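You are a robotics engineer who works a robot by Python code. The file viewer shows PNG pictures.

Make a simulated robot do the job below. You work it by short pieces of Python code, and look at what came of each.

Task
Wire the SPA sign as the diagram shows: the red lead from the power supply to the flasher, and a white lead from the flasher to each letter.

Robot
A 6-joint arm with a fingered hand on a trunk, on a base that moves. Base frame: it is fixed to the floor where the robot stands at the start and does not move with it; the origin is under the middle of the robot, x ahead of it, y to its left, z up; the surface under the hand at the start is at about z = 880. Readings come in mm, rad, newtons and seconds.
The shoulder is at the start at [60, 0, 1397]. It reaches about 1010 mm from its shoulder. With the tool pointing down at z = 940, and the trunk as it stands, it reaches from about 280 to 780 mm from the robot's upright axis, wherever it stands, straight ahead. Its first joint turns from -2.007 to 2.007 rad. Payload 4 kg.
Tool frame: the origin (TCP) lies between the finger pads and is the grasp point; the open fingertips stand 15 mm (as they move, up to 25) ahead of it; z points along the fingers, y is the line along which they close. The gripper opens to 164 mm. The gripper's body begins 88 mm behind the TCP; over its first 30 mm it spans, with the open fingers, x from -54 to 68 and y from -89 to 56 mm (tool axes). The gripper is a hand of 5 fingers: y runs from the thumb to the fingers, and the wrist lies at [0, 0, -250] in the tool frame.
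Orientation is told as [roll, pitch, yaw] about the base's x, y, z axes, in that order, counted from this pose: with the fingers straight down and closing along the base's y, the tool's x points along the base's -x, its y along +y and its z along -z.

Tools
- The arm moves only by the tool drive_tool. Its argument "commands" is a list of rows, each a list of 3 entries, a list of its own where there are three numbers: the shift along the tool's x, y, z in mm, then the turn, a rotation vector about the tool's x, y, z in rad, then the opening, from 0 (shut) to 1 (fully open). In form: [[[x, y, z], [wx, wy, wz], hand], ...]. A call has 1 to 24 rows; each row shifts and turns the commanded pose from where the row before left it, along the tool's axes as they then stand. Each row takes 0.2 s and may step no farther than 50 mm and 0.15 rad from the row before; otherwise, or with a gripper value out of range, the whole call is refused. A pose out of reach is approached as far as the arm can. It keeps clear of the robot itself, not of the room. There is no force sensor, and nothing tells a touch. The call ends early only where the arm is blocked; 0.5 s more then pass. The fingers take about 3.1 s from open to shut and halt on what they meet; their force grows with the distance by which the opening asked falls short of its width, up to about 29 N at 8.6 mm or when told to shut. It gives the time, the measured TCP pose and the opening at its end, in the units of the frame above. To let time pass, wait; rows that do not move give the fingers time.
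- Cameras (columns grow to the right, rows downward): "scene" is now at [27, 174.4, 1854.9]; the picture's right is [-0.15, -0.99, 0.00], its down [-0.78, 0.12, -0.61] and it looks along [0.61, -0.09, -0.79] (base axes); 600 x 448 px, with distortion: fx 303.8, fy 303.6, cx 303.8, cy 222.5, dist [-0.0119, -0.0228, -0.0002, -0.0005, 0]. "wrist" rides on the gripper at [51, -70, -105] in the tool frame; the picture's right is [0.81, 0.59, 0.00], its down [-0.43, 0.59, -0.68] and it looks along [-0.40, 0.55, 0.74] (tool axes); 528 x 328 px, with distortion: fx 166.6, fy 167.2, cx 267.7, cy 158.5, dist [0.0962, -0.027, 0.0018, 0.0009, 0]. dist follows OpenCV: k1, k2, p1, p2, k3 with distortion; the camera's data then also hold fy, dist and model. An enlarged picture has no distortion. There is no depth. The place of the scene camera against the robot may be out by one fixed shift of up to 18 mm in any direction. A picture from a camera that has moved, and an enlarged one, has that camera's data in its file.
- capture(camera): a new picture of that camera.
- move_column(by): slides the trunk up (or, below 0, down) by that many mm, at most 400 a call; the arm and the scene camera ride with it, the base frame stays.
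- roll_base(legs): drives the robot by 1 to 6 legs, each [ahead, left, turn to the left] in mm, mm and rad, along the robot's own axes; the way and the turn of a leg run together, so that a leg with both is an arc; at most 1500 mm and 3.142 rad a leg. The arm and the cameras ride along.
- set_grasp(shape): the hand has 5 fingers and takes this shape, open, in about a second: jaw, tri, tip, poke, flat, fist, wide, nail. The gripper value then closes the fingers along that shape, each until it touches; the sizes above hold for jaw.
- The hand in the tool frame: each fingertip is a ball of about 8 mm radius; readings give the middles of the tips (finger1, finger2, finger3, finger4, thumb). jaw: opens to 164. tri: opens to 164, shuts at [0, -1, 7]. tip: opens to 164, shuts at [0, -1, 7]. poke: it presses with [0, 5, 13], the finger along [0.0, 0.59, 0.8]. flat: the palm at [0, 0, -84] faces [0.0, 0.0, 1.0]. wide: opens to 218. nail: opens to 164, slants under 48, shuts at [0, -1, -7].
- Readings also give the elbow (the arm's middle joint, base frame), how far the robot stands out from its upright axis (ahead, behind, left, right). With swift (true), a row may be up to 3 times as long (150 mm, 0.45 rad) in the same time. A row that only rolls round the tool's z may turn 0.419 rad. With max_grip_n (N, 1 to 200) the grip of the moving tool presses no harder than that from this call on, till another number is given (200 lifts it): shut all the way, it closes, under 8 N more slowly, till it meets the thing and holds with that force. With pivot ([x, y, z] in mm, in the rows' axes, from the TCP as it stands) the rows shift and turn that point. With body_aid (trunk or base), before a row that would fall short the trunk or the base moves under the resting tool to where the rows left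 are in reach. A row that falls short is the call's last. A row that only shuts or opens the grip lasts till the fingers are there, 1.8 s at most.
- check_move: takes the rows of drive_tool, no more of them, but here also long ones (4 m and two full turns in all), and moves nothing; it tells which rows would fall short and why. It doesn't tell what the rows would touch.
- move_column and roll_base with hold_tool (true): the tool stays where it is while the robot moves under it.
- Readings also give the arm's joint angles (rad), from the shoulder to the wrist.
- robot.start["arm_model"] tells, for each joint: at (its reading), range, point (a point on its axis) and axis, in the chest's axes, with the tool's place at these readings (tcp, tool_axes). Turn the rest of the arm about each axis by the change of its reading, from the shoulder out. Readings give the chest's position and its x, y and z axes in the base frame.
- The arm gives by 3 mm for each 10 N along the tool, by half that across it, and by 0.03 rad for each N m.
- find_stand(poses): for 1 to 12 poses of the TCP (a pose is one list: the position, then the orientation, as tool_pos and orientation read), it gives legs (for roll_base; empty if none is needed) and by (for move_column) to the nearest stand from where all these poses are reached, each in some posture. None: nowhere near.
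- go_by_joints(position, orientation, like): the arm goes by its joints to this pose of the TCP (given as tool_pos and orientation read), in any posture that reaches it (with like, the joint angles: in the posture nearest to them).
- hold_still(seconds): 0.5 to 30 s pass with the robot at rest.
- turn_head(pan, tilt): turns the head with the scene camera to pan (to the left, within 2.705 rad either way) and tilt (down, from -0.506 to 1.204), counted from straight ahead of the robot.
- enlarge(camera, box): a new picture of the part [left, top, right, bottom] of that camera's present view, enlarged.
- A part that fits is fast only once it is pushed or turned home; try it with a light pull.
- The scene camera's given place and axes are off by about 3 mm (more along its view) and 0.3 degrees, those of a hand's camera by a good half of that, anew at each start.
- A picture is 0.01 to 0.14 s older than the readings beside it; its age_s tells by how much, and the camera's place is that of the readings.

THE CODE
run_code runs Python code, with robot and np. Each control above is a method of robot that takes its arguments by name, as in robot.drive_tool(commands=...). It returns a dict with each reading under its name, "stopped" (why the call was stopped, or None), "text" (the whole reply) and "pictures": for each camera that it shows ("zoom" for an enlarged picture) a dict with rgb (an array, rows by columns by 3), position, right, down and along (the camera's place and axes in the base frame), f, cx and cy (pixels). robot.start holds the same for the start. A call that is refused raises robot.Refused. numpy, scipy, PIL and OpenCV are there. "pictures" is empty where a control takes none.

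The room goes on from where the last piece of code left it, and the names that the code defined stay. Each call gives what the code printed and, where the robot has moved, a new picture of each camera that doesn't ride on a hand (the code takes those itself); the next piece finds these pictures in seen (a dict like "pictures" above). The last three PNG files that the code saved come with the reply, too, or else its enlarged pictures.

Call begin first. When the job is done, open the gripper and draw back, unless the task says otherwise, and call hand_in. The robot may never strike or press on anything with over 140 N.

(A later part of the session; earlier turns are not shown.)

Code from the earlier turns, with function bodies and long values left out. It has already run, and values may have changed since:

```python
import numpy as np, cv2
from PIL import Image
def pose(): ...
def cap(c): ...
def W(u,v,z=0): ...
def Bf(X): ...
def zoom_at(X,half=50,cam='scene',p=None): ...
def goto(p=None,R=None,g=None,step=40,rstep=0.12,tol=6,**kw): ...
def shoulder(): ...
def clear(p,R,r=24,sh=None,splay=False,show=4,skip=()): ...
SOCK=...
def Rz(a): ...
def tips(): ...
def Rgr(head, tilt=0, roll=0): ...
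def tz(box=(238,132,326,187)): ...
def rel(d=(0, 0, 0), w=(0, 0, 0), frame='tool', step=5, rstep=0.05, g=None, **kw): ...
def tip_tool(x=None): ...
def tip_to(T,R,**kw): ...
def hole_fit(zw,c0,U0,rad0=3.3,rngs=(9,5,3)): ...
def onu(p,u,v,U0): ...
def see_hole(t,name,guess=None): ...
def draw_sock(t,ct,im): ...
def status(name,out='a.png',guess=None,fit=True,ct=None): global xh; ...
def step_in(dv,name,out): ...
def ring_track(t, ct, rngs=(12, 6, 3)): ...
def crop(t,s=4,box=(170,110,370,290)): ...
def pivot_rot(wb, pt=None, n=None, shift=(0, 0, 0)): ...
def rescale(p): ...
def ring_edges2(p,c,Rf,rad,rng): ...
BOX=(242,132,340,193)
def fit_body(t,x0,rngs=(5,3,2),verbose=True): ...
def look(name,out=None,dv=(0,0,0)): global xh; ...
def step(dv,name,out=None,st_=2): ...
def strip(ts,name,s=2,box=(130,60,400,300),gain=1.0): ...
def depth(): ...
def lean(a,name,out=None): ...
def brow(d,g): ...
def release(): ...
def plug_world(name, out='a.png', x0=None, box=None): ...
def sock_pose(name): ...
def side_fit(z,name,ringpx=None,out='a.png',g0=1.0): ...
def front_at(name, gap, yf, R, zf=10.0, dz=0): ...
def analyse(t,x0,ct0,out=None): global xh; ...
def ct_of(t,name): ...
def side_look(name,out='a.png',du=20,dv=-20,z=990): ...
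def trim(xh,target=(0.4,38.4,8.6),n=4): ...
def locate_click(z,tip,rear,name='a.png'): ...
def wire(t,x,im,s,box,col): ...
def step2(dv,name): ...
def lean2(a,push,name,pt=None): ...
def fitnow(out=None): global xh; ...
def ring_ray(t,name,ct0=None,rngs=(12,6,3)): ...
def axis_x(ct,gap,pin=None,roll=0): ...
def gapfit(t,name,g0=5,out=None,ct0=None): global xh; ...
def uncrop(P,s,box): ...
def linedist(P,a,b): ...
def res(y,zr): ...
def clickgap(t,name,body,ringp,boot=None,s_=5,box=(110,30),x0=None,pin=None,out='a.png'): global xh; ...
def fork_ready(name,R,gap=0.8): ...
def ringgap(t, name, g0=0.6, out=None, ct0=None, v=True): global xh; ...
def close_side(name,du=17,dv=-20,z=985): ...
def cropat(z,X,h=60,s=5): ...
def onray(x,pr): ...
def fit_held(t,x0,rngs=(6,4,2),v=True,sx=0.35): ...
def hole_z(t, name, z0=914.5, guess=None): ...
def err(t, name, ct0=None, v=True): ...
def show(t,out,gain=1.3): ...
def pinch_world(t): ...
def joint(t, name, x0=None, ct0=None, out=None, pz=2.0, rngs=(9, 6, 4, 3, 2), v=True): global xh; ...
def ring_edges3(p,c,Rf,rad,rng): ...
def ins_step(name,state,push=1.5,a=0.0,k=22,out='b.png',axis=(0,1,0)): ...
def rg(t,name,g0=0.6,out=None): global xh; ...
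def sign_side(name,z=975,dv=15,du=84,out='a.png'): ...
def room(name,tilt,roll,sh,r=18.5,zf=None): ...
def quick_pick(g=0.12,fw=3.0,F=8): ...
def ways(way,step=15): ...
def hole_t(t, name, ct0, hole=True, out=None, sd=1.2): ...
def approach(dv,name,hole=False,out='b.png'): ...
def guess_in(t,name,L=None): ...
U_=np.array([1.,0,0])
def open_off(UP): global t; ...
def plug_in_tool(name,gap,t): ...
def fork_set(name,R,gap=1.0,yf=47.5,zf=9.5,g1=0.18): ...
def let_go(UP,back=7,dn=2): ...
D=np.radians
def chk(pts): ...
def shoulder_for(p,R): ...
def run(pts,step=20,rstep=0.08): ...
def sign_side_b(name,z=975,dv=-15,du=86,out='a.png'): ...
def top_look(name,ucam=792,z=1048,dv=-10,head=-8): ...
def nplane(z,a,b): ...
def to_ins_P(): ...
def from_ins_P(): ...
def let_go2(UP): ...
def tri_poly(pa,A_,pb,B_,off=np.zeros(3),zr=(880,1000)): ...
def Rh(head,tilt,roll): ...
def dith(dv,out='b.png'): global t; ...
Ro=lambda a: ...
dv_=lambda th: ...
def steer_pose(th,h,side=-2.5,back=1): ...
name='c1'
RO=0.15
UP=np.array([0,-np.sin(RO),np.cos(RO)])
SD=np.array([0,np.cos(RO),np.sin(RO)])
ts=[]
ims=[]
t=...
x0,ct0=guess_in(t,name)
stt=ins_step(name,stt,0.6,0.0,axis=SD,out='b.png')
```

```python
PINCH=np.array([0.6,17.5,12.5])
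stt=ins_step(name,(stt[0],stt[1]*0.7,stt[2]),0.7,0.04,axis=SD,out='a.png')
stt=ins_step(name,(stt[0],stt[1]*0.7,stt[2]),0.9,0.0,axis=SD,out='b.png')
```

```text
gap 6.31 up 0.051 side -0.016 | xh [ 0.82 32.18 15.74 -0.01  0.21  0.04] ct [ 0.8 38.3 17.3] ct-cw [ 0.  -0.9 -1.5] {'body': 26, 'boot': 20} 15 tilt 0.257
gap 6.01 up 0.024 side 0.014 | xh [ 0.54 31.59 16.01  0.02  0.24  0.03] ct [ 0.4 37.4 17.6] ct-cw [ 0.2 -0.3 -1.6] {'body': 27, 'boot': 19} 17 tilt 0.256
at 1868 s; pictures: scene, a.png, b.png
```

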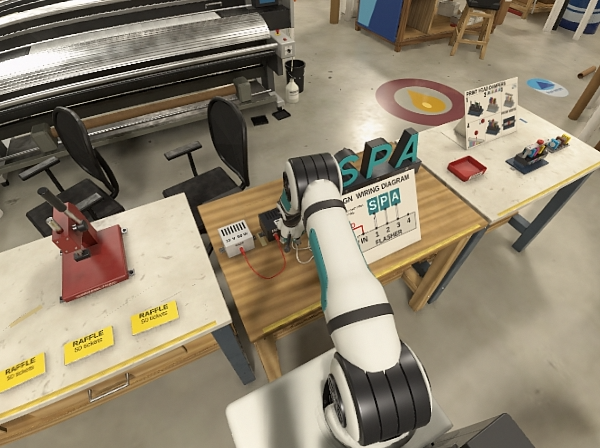

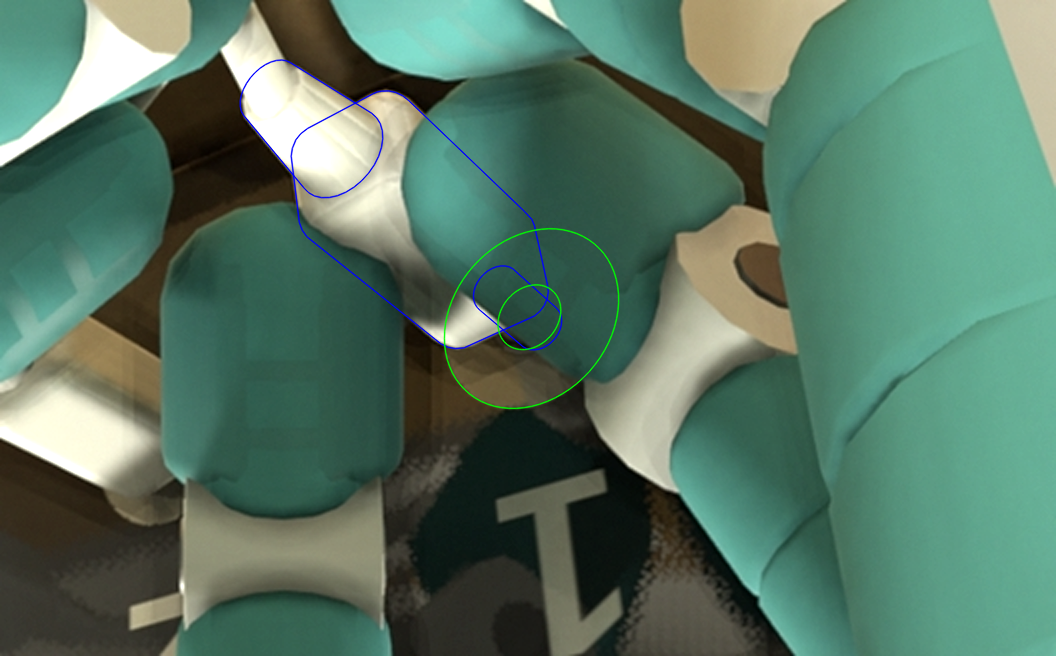

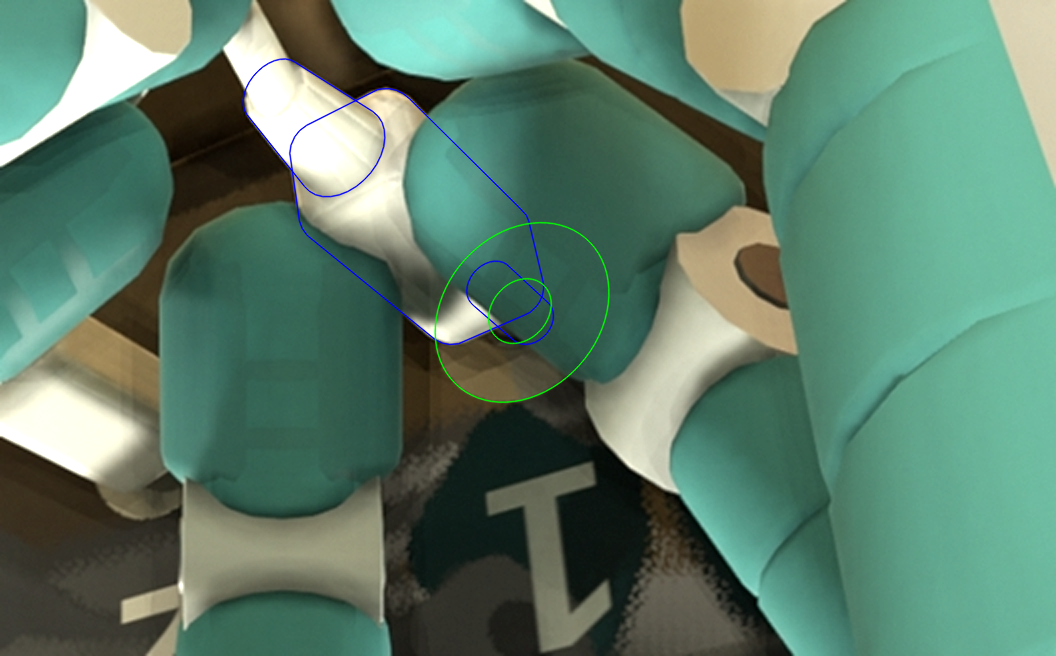

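```python
stt=dith(UP*1.3-U_*0.3,out='a.png')
stt=dith(SD*1.3-U_*0.3,out='a.png')
stt=dith(-SD*2.2-U_*0.3,out='b.png')
```

```text
gap 5.62 up 0.003 side 0.001 | xh [ 0.52 31.88 17.38  0.    0.26  0.04] ct [ 0.4 37.2 19.2] ct-cw [-0.6 -1.3 -2.7] {'body': 25, 'boot': 17} 17 tilt 0.256
gap 5.4 up 0.006 side -0.025 | xh [ 1.13 31.66 17.1  -0.02  0.25  0.04] ct [ 1.3 36.8 18.7] ct-cw [ 0.6 -1.3 -0.8] {'body': 25, 'boot': 19} 17 tilt 0.257
gap 5.09 up 0.013 side 0.015 | xh [ 0.27 31.53 17.04  0.02  0.25  0.05] ct [ 0.1 36.4 18.6] ct-cw [ 0.8 -0.1 -2.2] {'body': 25, 'boot': 17} 17 tilt 0.258
at 1870 s; pictures: scene, a.png, b.png
```

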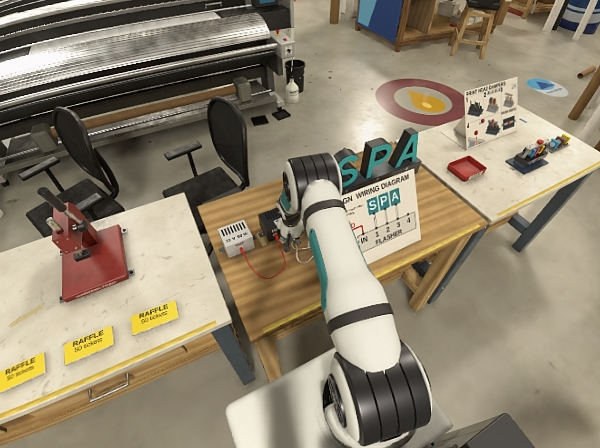

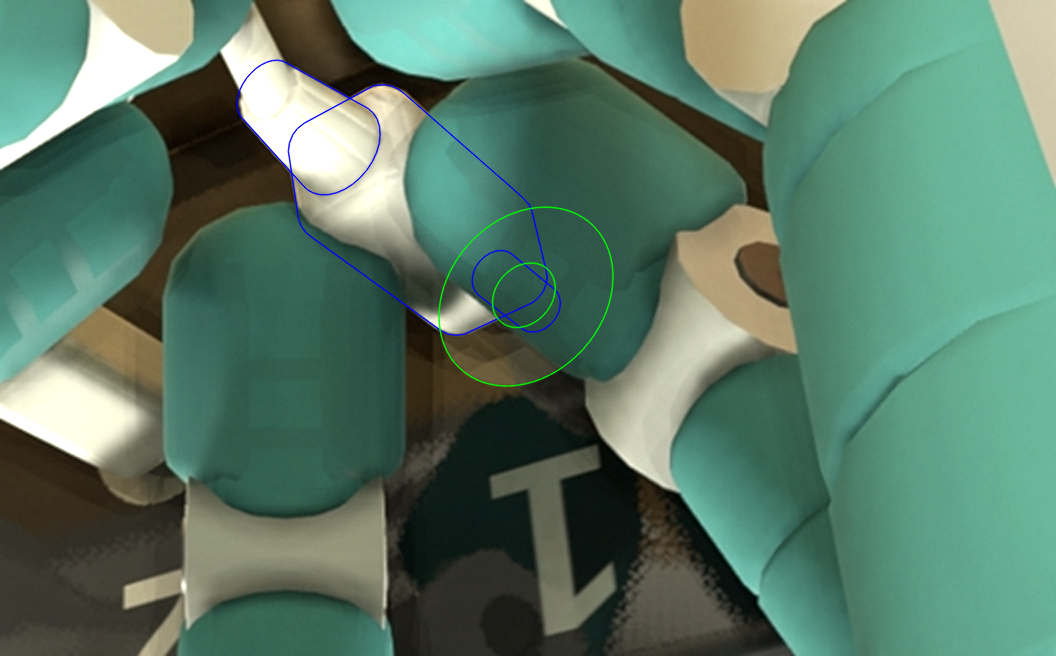

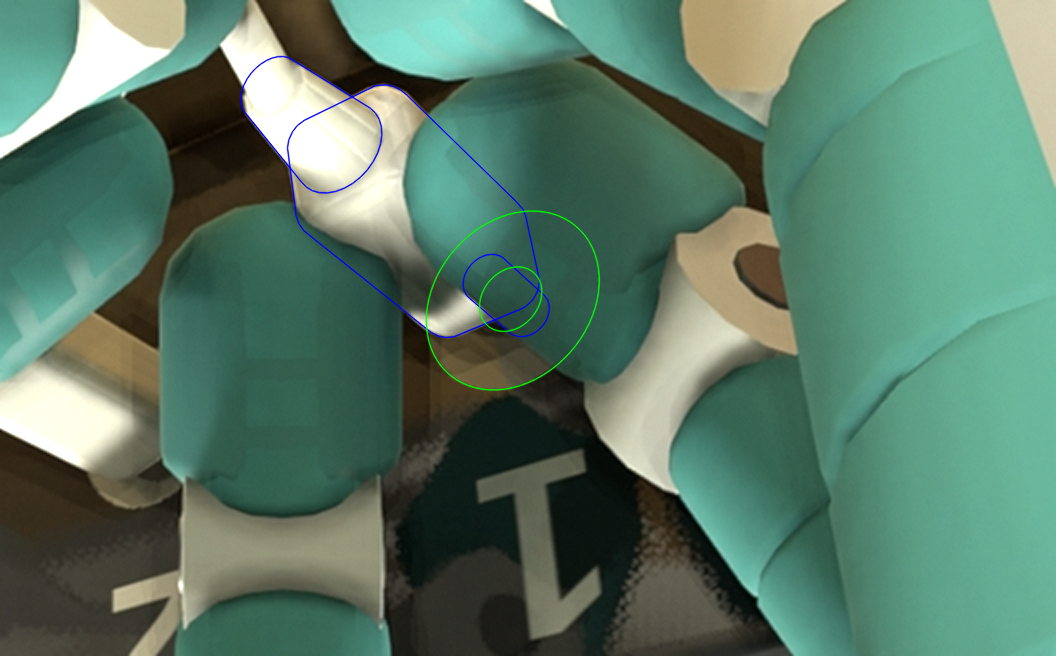

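```python
stt=dith(SD*0.9+UP*0.8-U_*0.6,out='a.png')
stt=dith(SD*1.0-UP*0.5-U_*0.6,out='a.png')
stt=dith(-SD*1.6-U_*0.6,out='a.png')
stt=dith(SD*0.6+UP*0.8-U_*0.6,out='b.png')
```

```text
gap 4.9 up -0.011 side 0.007 | xh [ 0.41 31.44 17.71  0.01  0.27  0.03] ct [ 0.3 36.1 19.4] ct-cw [ 0.7 -1.4 -1.9] {'body': 25, 'boot': 17} 19 tilt 0.257
gap 4.88 up -0.004 side -0.002 | xh [ 0.55 31.46 17.67 -0.    0.27  0.04] ct [ 0.5 36.1 19.3] ct-cw [ 0.7 -1.3 -1.8] {'body': 24, 'boot': 17} 18 tilt 0.257
gap 5.06 up 0.007 side 0.014 | xh [ 0.24 31.01 17.47  0.02  0.26  0.03] ct [ 0.  35.8 19.1] ct-cw [ 0.8 -1.3 -1.9] {'body': 26, 'boot': 18} 17 tilt 0.257
gap 4.54 up -0.02 side -0.001 | xh [ 0.65 30.67 17.72 -0.    0.28  0.04] ct [ 0.7 34.9 19.3] ct-cw [-1.1 -1.3 -2.1] {'body': 24, 'boot': 17} 16 tilt 0.255
at 1873 s; pictures: scene, a.png, b.png
```

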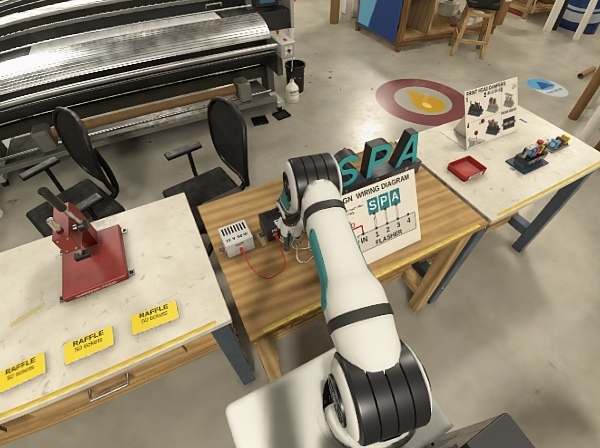

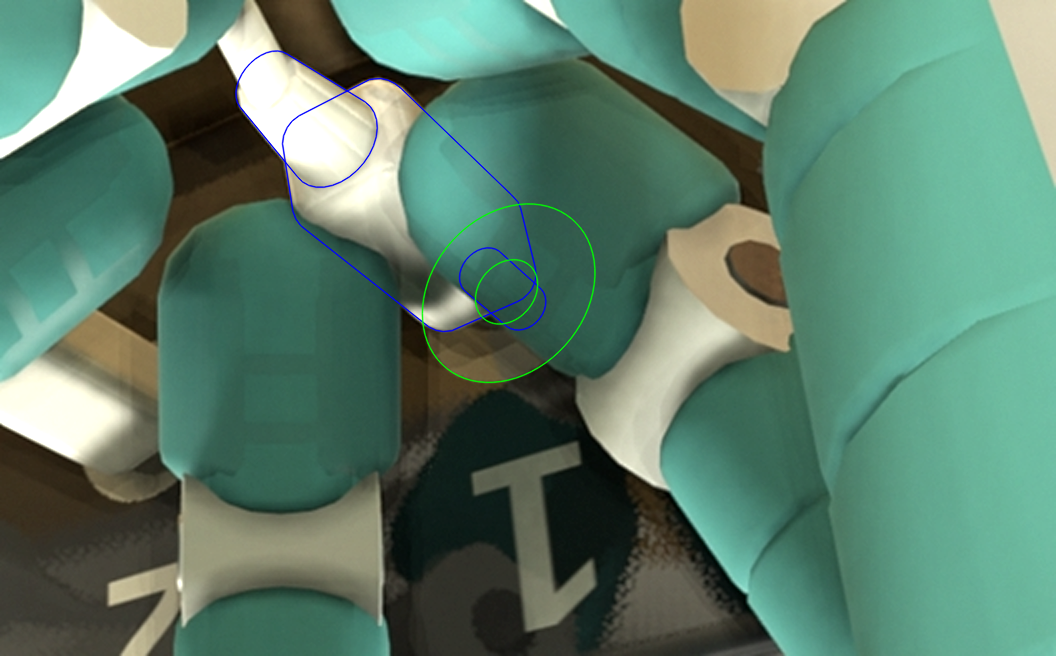

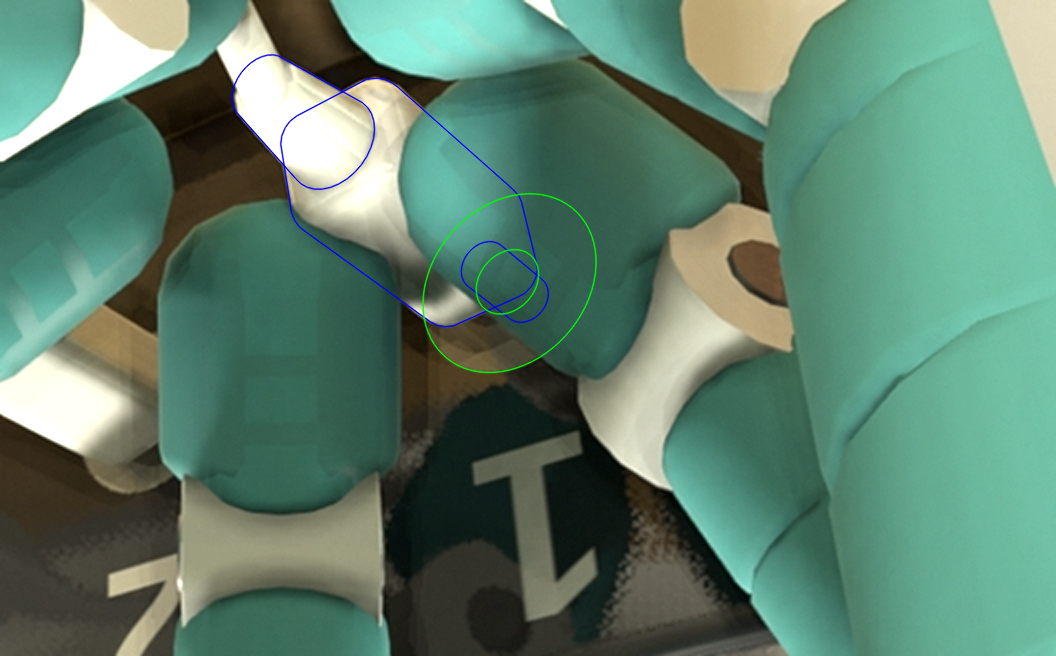

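```python
p,R=pose(); print(Bf(p),clear(Bf(p),R,r=12)); tips()
stt=dith(SD*1.1-UP*0.6-U_*0.7,out='a.png')
stt=dith(-SD*1.3-U_*0.7,out='a.png')
stt=dith(SD*0.6+UP*0.8-U_*0.7,out='b.png'); tips()
```

```text
[ 887.969 -616.696  926.3  ] [('flasher', 'f2', 8.4), ('table', 'th', 28.0), ('card', 'wrist', 37.7), ('foot', 'f4', 55.9)]
w 19.7 tips [[16.5, -5.8, 5.8], [10.9, 13.7, 7.5], [-11.1, 14.5, 7.6], [-17.6, -5.9, 6.0], [0.1, -17.9, 7.1]] tcp [ 888.  -616.7  926.3]
gap 4.38 up -0.036 side -0.008 | xh [ 0.89 30.48 17.34 -0.01  0.29  0.04] ct [ 1.  34.6 18.9] ct-cw [-1.2 -1.4 -2.2] {'body': 25, 'boot': 18} 17 tilt 0.255
gap 4.33 up -0.03 side -0.003 | xh [ 0.63 30.56 17.39 -0.01  0.29  0.04] ct [ 0.6 34.6 19. ] ct-cw [ 0.1 -1.4 -2.1] {'body': 25, 'boot': 17} 18 tilt 0.255
gap 4.04 up -0.046 side 0.008 | xh [ 0.53 30.53 17.79  0.    0.31  0.02] ct [ 0.5 34.2 19.4] ct-cw [ 0.5 -2.6 -0.9] {'body': 24, 'boot': 16} 18 tilt 0.253
w 20.5 tips [[16.5, -5.8, 5.8], [10.9, 14.2, 5.8], [-10.6, 13.8, 6.5], [-17.6, -5.9, 6.0], [-0.4, -17.5, 6.4]] tcp [ 887.4 -616.9  927.5]
at 1874 s; pictures: scene, a.png, b.png
```

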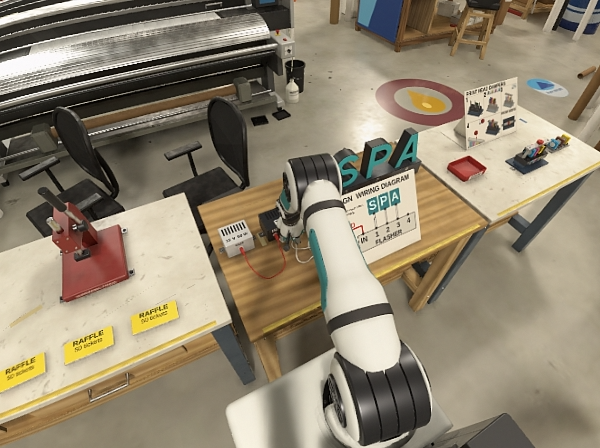

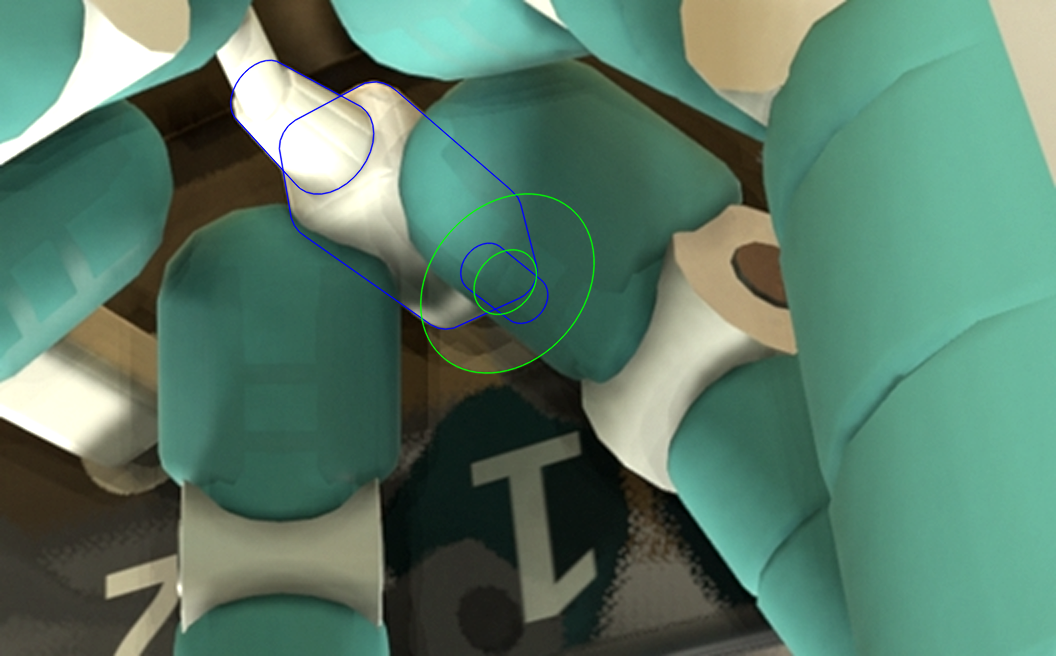

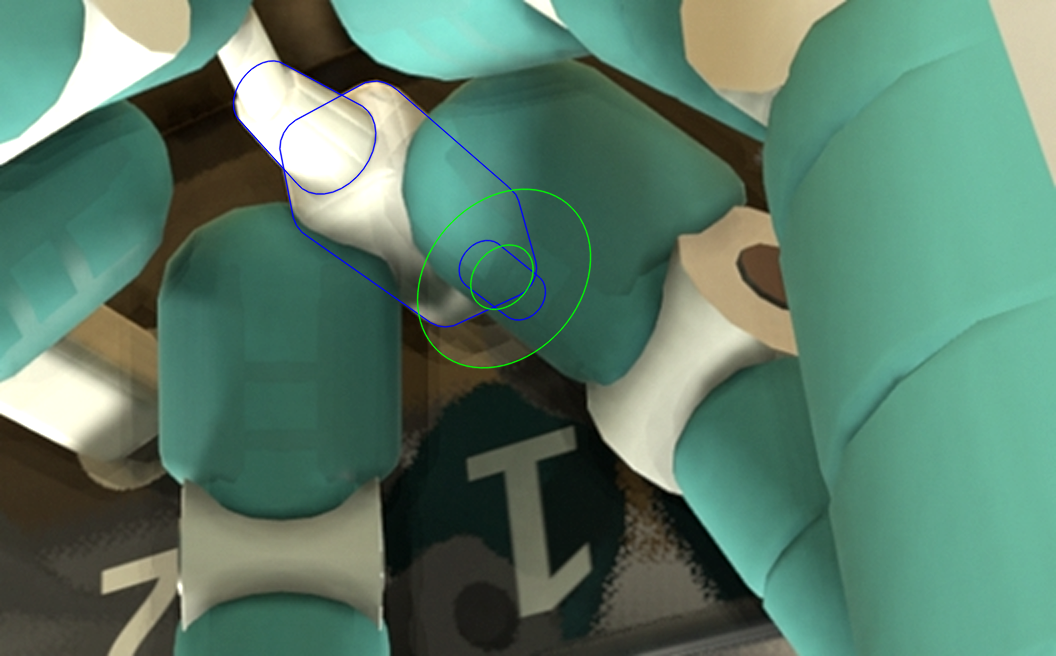

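```python
stt=dith(-UP*1.4-U_*0.7,out='a.png')
stt=dith(SD*1.1-U_*0.7,out='a.png')
stt=dith(-SD*1.5-U_*0.7,out='b.png'); tips()
```

```text
gap 1.12 up 0.006 side 0.005 | xh [ 0.63 31.15 17.23  0.01  0.26  0.03] ct [ 0.6 32.2 17.7] ct-cw [ 0.3  0.2 -1.9] {'body': 26, 'boot': 18} 11 tilt 0.256
gap 0.74 up 0.01 side -0.01 | xh [ 0.89 31.23 17.44 -0.01  0.25  0.03] ct [ 0.9 31.9 17.8] ct-cw [ 0.3  0.3 -1.9] {'body': 26, 'boot': 18} 10 tilt 0.256
gap 0.12 up 0.002 side -0.005 | xh [ 0.72 31.2  17.69 -0.    0.26  0.05] ct [ 0.7 31.3 17.9] ct-cw [-0.3 -1.2 -1.1] {'body': 25, 'boot': 19} 9 tilt 0.257
w 19.4 tips [[16.5, -5.8, 5.8], [11.4, 13.5, 6.6], [-11.3, 14.0, 7.1], [-17.6, -5.9, 6.0], [-0.3, -17.5, 6.5]] tcp [ 884.5 -616.4  925.7]
at 1876 s; pictures: scene, a.png, b.png
```

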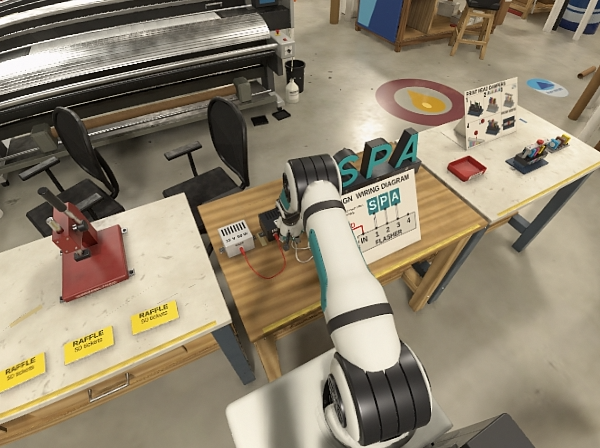

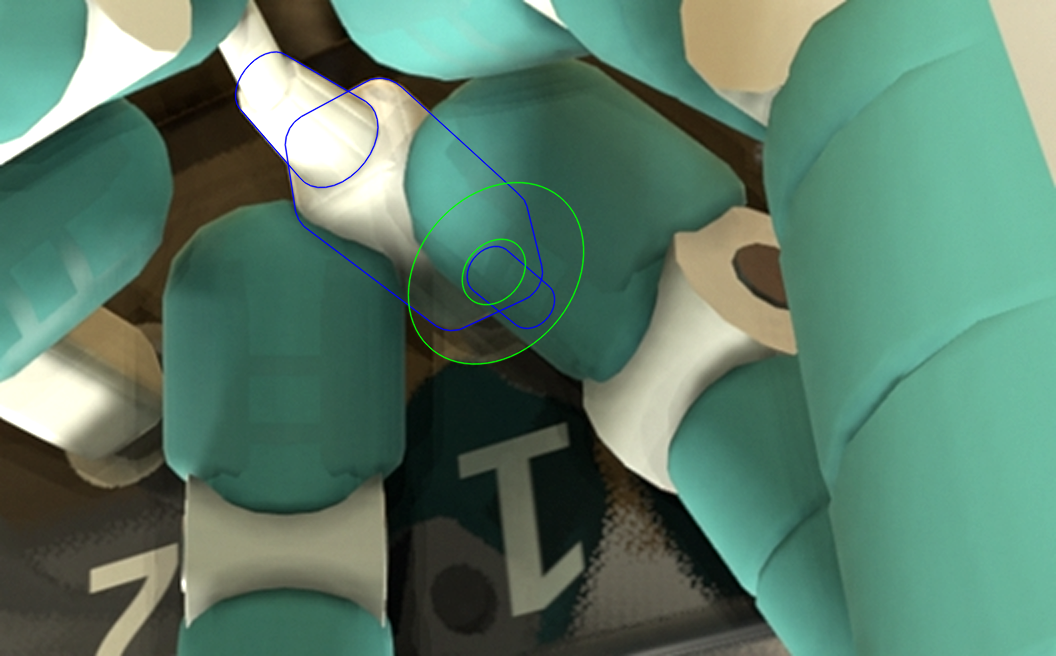

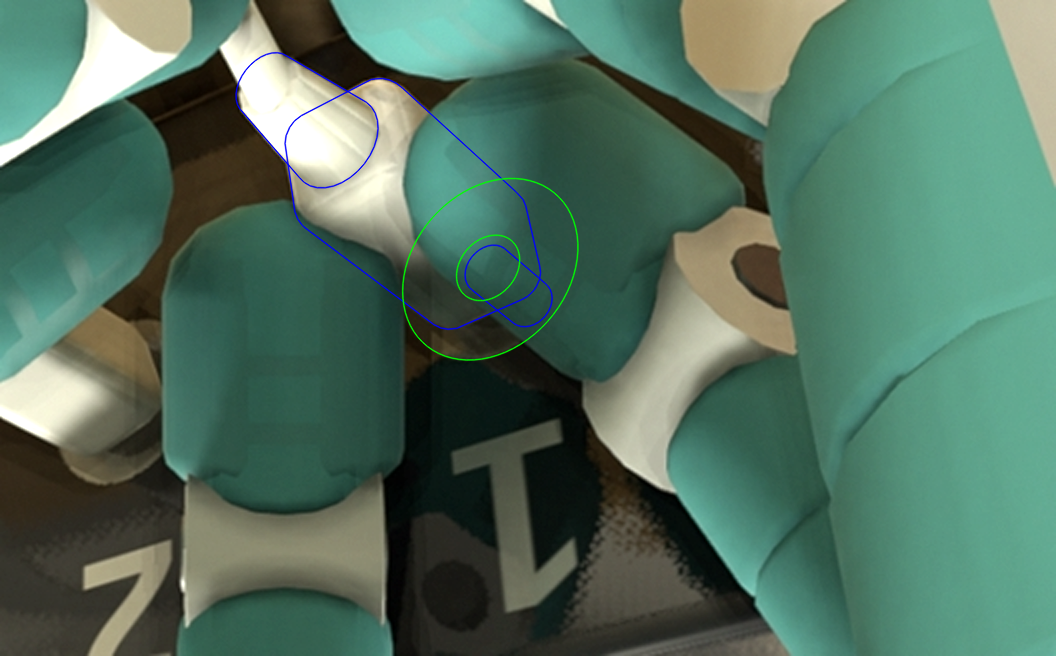

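```python
stt=dith(SD*0.6-U_*0.9,out='a.png')
stt=dith(-SD*0.4-U_*0.9,out='a.png')
stt=dith(SD*0.3-U_*0.9,out='b.png'); tips()
```

```text
gap 0.2 up -0.004 side 0.0 | xh [ 0.68 31.02 17.62  0.    0.27  0.03] ct [ 0.7 31.1 17.9] ct-cw [-0.3 -1.1 -1.2] {'body': 25, 'boot': 18} 9 tilt 0.257
gap -0.11 up -0.005 side -0.007 | xh [ 0.6  30.77 17.69 -0.    0.27  0.05] ct [ 0.6 30.6 17.9] ct-cw [-0.3 -1.2 -1.2] {'body': 25, 'boot': 17} 9 tilt 0.258
gap 0.05 up -0.0 side -0.014 | xh [ 0.5  30.94 17.95 -0.01  0.26  0.04] ct [ 0.4 30.9 18.3] ct-cw [ 0.7 -1.3 -1.8] {'body': 26, 'boot': 17} 8 tilt 0.26
w 19.9 tips [[16.5, -5.8, 5.8], [9.0, 13.8, 7.5], [-11.8, 14.4, 6.4], [-17.6, -5.9, 6.0], [-0.4, -18.0, 6.8]] tcp [ 883.5 -616.5  925.8]
at 1878 s; pictures: scene, a.png, b.png
```

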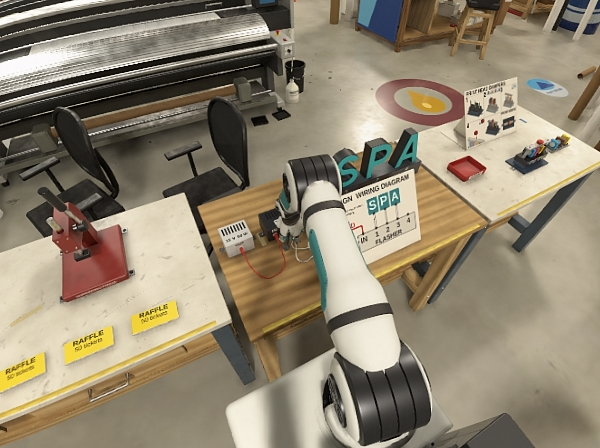

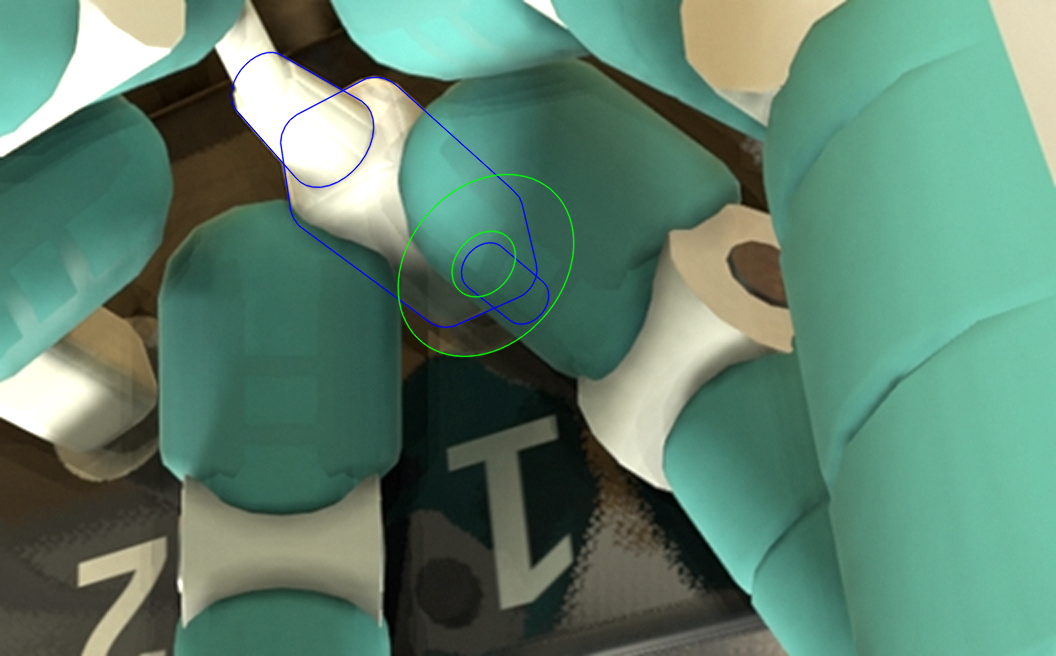

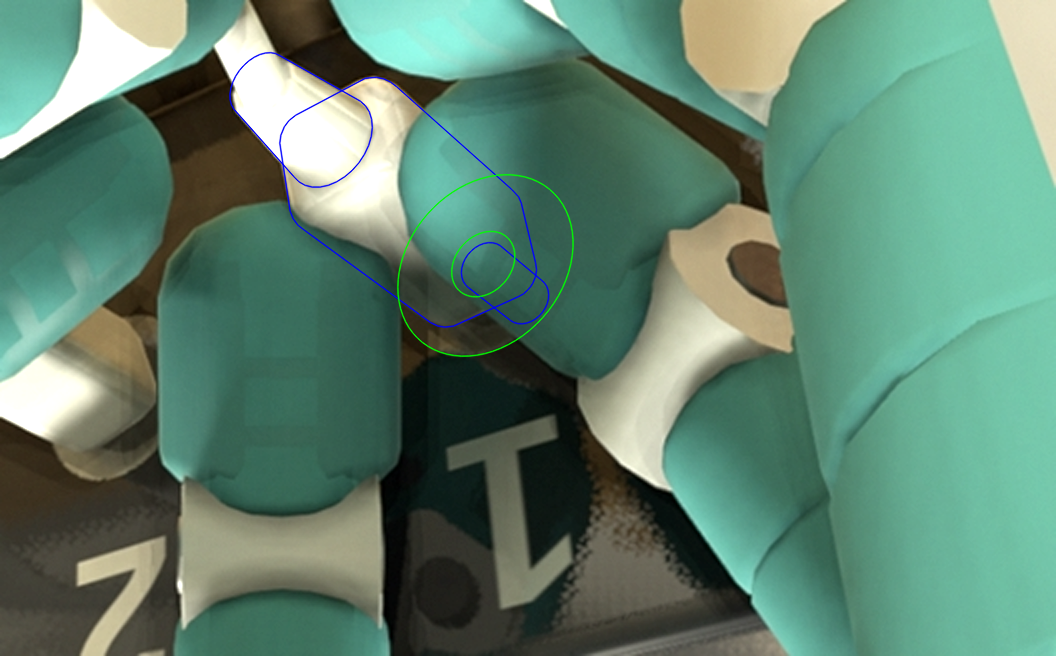

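```python
n0=len(ts); open_off(UP); y=rg(t,name,0.3,out='b.png')
ims=[np.asarray(x['rgb']) for x in ts[n0:]]
Image.fromarray(np.clip(np.vstack([np.hstack(ims[:2]),np.hstack(ims[2:4])])*1.3,0,255).astype(np.uint8)).save('a.png')
```

```text
w 29.5 tips [[19.9, -6.4, 6.4], [10.7, 17.5, 5.9], [-10.9, 16.3, 4.7], [-20.4, -6.6, 6.5], [0.7, -20.4, 4.8]] tcp [ 887.6 -615.5  924.9]
w 37.2 tips [[23.7, -8.6, 6.3], [11.7, 21.3, 4.5], [-10.8, 22.0, 5.2], [-24.2, -8.1, 7.3], [0.5, -30.3, 8.0]] tcp [ 890.1 -615.9  923.9]
w 45.0 tips [[26.7, -8.7, 7.7], [10.9, 25.3, 4.6], [-11.1, 25.9, 5.0], [-26.7, -8.1, 6.1], [0.7, -31.0, 5.9]] tcp [ 892.7 -616.4  925. ]
w 40.7 tips [[26.7, -8.7, 7.7], [15.6, 23.6, 6.7], [-15.8, 22.5, 6.1], [-26.7, -8.1, 6.1], [-0.2, -27.6, 6.6]] tcp [ 901.3 -619.7  950.7]
gap 0.13 ct [-0.1 38.9 46.5] ang [-0.015 -0.015 -0.137] 51 17 tilt 0.271 tcp [ 899.4 -620.1  949.7] f2f3 [[15.6, 23.6, 6.7], [-15.8, 22.5, 6.1]]
at 1882 s; pictures: scene, b.png, a.png
```

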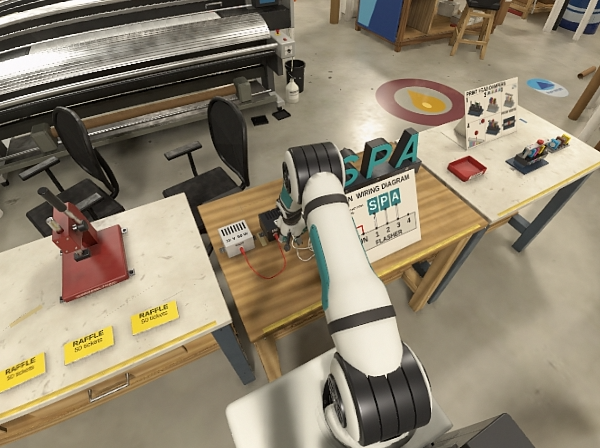

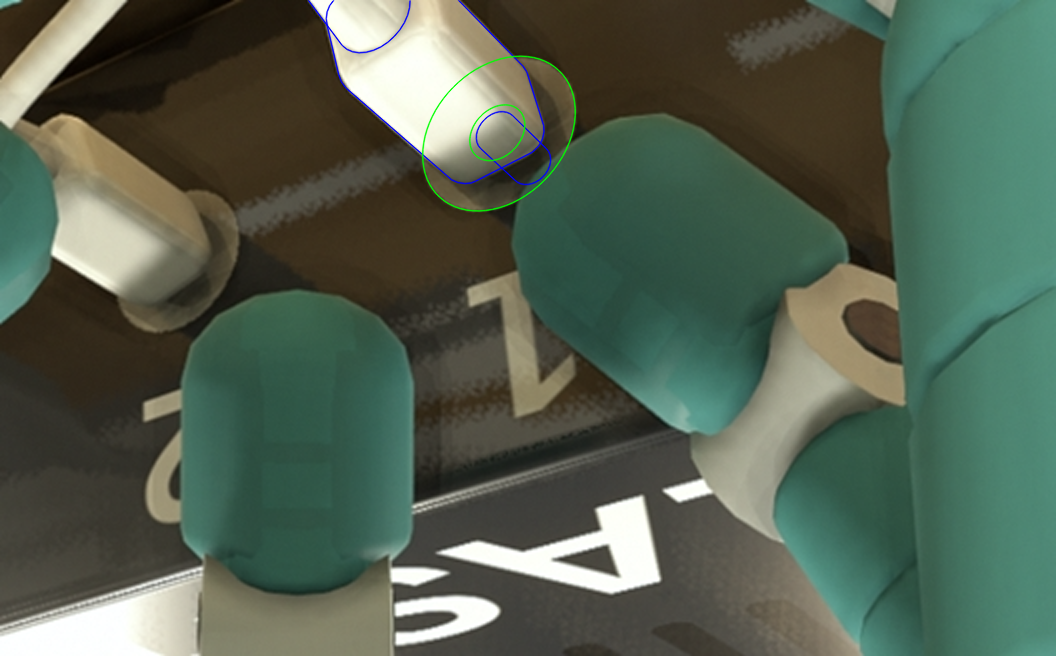

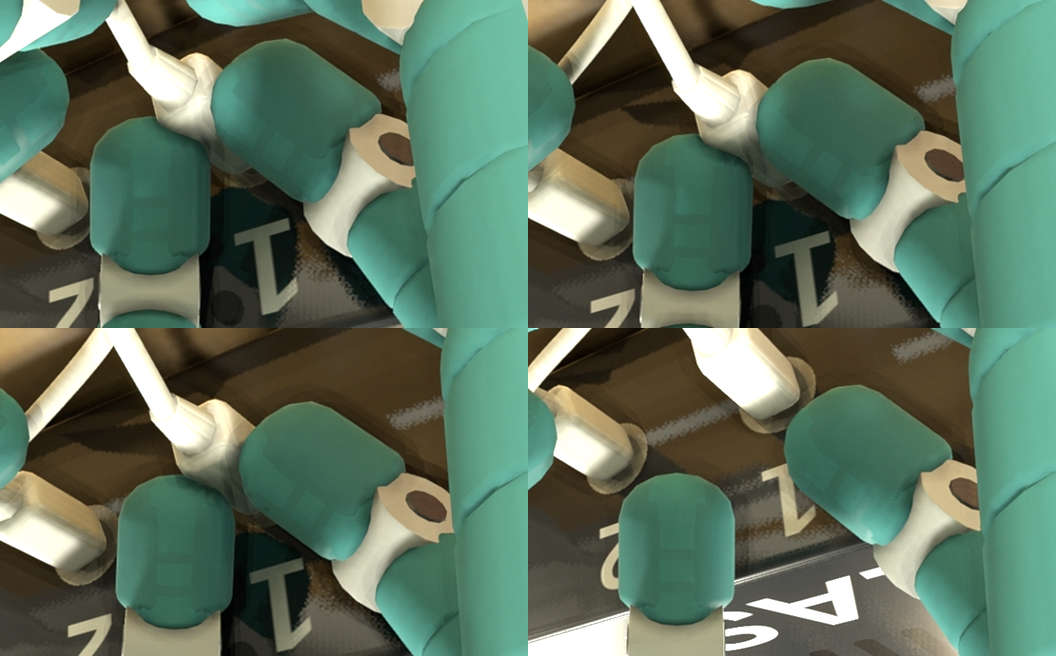

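```python
v=SOCK['c1'][1]
for p,R in [((903,v-12,975),Rh(180,0.17,RO)),((893,v-26,1020),Rh(178,0.08,0.1)),((872,v-26,1020),Rgr(D(135)))]: print(clear(p,R,r=50))
run([((903,v-12,975),Rh(180,0.17,RO)),((893,v-26,1020),Rh(178,0.08,0.1))])
goto(W(872,v-26,1020),Rgr(D(135)),g=0.6)
z1=close_side('c1',du=12,z=1000)
print(type(z1), z1.keys() if isinstance(z1,dict) else z1.shape)
w=cap('wrist'); Image.fromarray(np.asarray(w['rgb'])).resize((1056,656),Image.BICUBIC).save('a.png')
im=np.asarray(z1['rgb']) if isinstance(z1,dict) else z1
Image.fromarray(np.clip(im*1.3,0,255).astype(np.uint8)).resize((im.shape[1]*2,im.shape[0]*2),Image.BICUBIC).save('b.png')
```

```text
[('flasher', 'f2', 16.3), ('card', 'palm', 54.2), ('table', 'f1', 70.0), ('foot', 'f4', 82.0)]
[('flasher', 'f2', 55.1), ('card', 'palm', 56.4), ('supply', 'f1', 102.7), ('table', 'f1', 118.5)]
[('flasher', 'f2', 54.5), ('card', 'palm', 69.6), ('supply', 'f1', 92.2), ('table', 'f1', 124.5)]
cam [ 859.04  -722.464 1106.8  ]
<class 'dict'> dict_keys(['position', 'right', 'down', 'along', 'f', 'cx', 'cy', 'age_s', 'rgb'])
at 1886 s; pictures: scene, a.png, b.png
```

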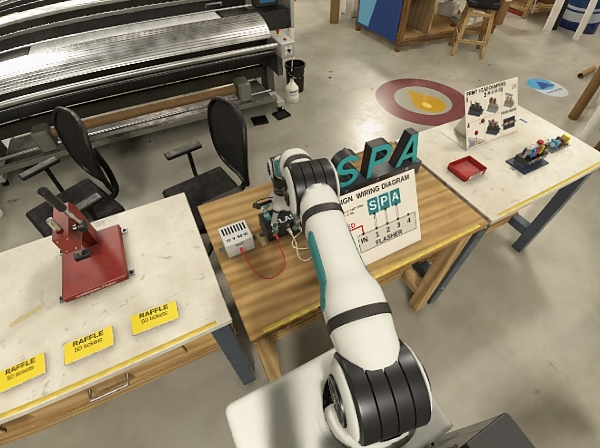

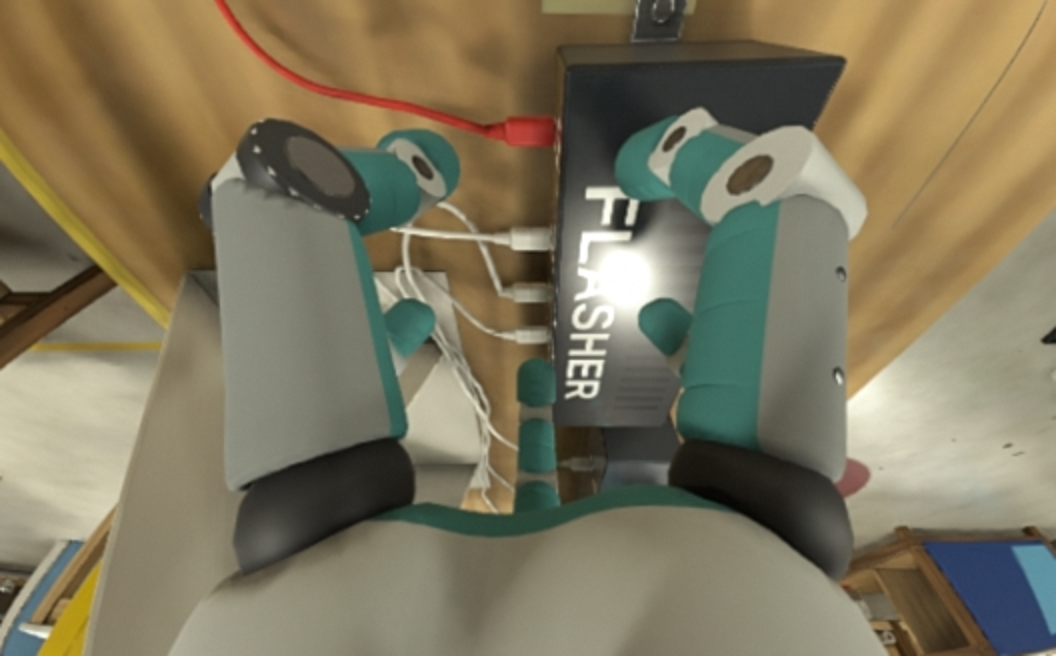

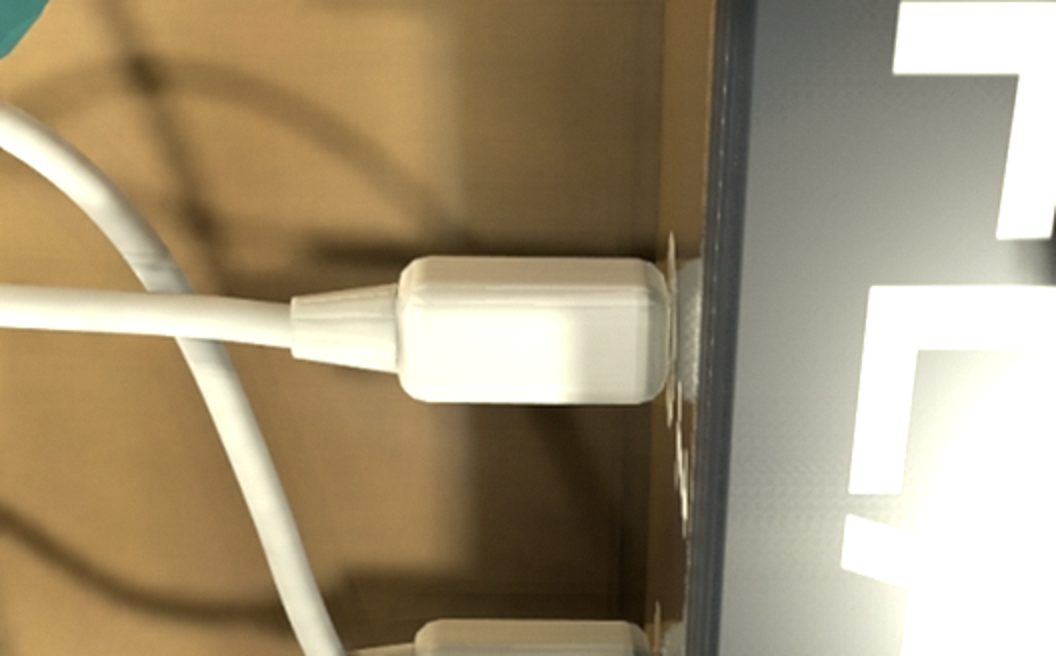

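```python
w=cap('wrist'); zs=[]
for n in ['IN','c2','c3']:
    c=SOCK[n]; zs.append(np.asarray(zoom_at(W(c[0]+12,c[1],c[2]),30,'wrist',w)['rgb']))
print(clear((860,-840,1000),Rgr(D(126)),r=55), clear((860,-740,1010),Rgr(D(126)),r=55))
print(SOCK)
Image.fromarray(np.clip(np.vstack(zs)*1.2,0,255).astype(np.uint8)).resize((1056,1968),Image.BICUBIC).save('a.png')
```

```text
[('supply', 'f2', 39.5), ('flasher', 'f3', 82.1), ('table', 'f1', 104.5), ('card', 'f3', 237.5)] [('flasher', 'f3', 45.8), ('supply', 'f1', 49.5), ('table', 'f1', 114.5), ('card', 'palm', 153.4)]
{'OUT': (847.6, -819.7, 915), 'IN': (848.2, -674.8, 914.8), 'c1': (847.7, -615.2, 915.0), 'c2': (847.6, -572.1, 915.0), 'c3': (847.5, -529.0, 915.2), 'c4': (847.5, -486, 915.0), 'S': (784.5, -299.6, 914.3), 'P': (np.float64(784.5), np.float64(-129.5), np.float64(914.2)), 'A': (784.2, 39.9, 914.8)}
at 1886 s; pictures: a.png
```

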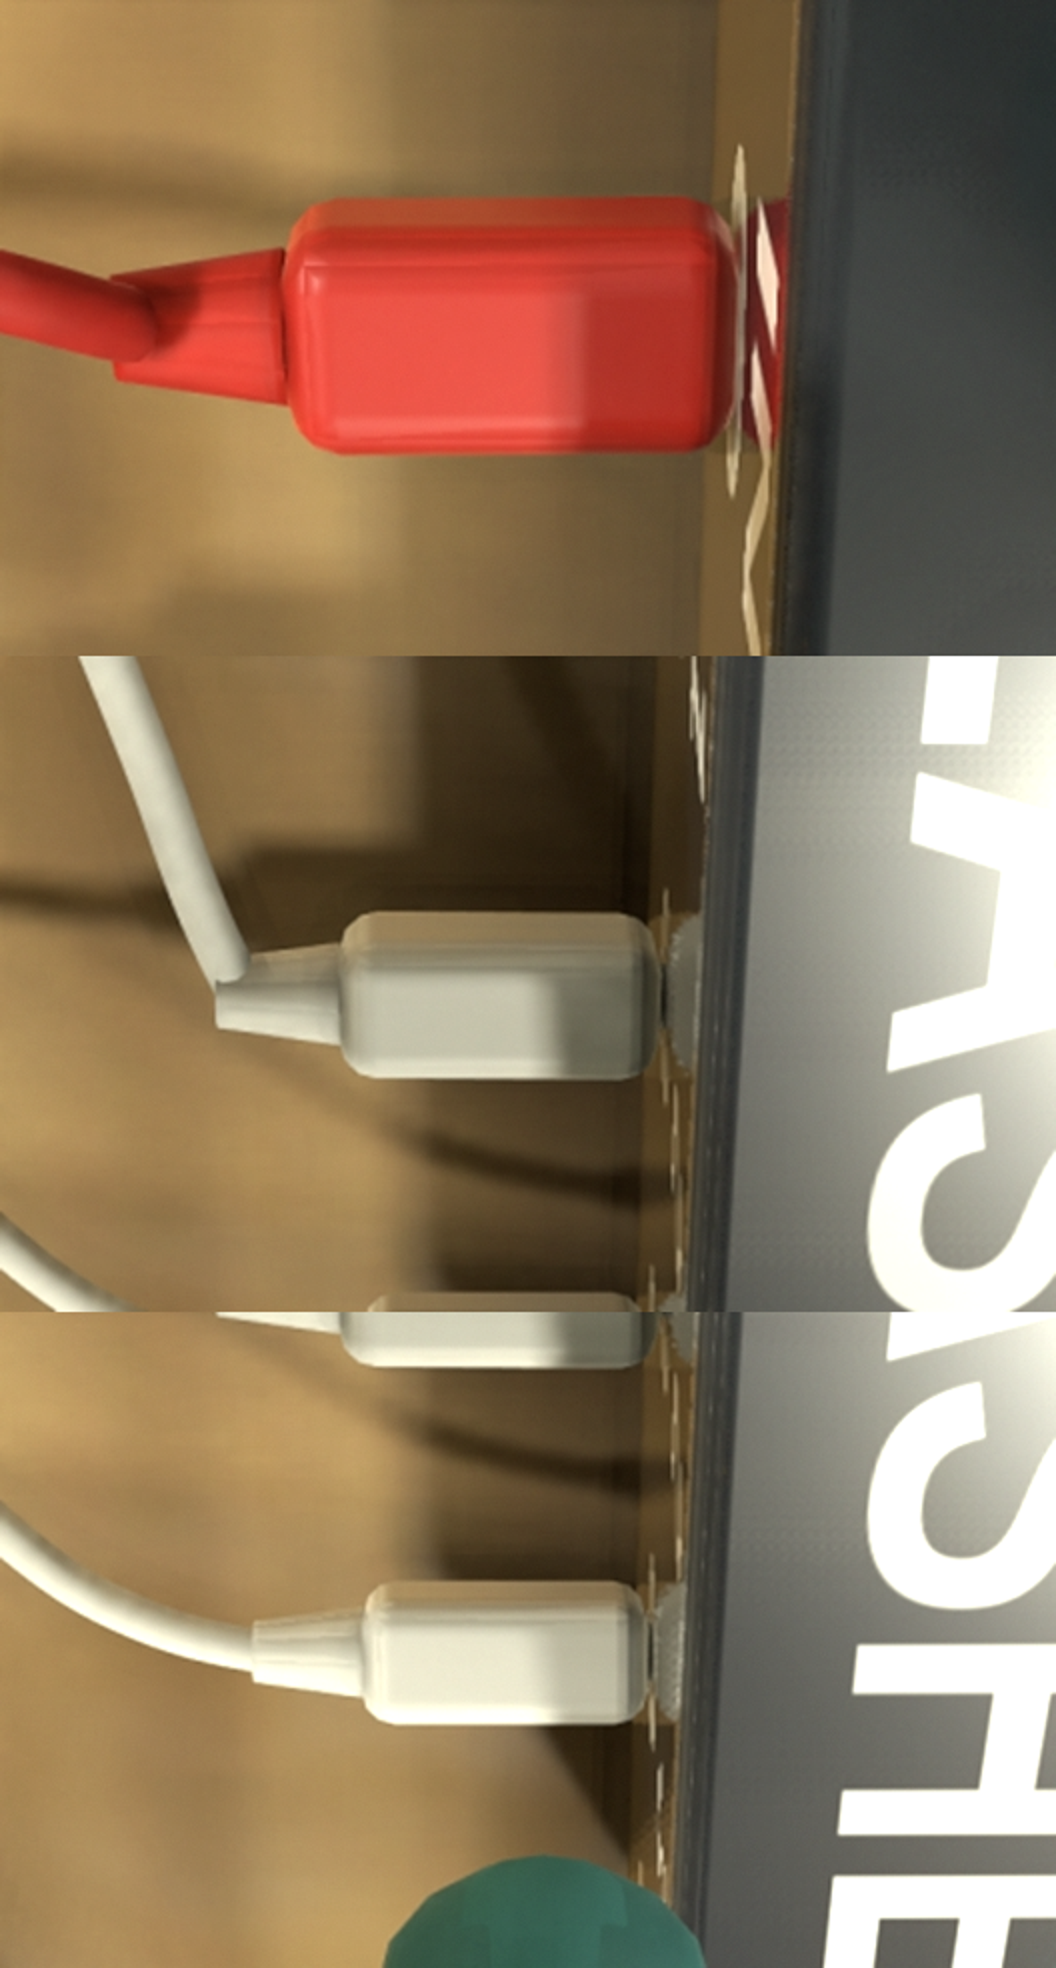

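```python
outs=[]
for n,dv in [('c2',0),('c3',-10)]:
    c=SOCK[n]; p=(c[0]+4,c[1]+dv,990); R=Rgr(D(126)); cl=clear(p,R,r=55,sh=shoulder()); print(n,cl)
    assert cl[0][2]>10
    goto(W(*p),R,step=20,rstep=0.1); w=cap('wrist'); print('cam',Bf(w['position']))
    for m in (['c1','c2'] if n=='c2' else ['c3']):
        c=SOCK[m]; outs.append(zoom_at(W(c[0]+10,c[1],c[2]),22,'wrist',w))
Image.fromarray(np.clip(np.vstack([np.asarray(z['rgb']) for z in outs])*1.2,0,255).astype(np.uint8)).resize((1056,1968),Image.BICUBIC).save('a.png')
```

```text
c2 [('flasher', 'f1', 24.5), ('card', 'palm', 73.9), ('foot', 'f4', 93.9), ('table', 'f1', 94.5)]
cam [ 850.376 -657.35  1096.2  ]
c3 [('flasher', 'f1', 24.5), ('card', 'f4', 57.7), ('foot', 'f4', 93.9), ('table', 'f1', 94.5)]
cam [ 850.566 -625.398 1094.3  ]
at 1888 s; pictures: scene, a.png
```

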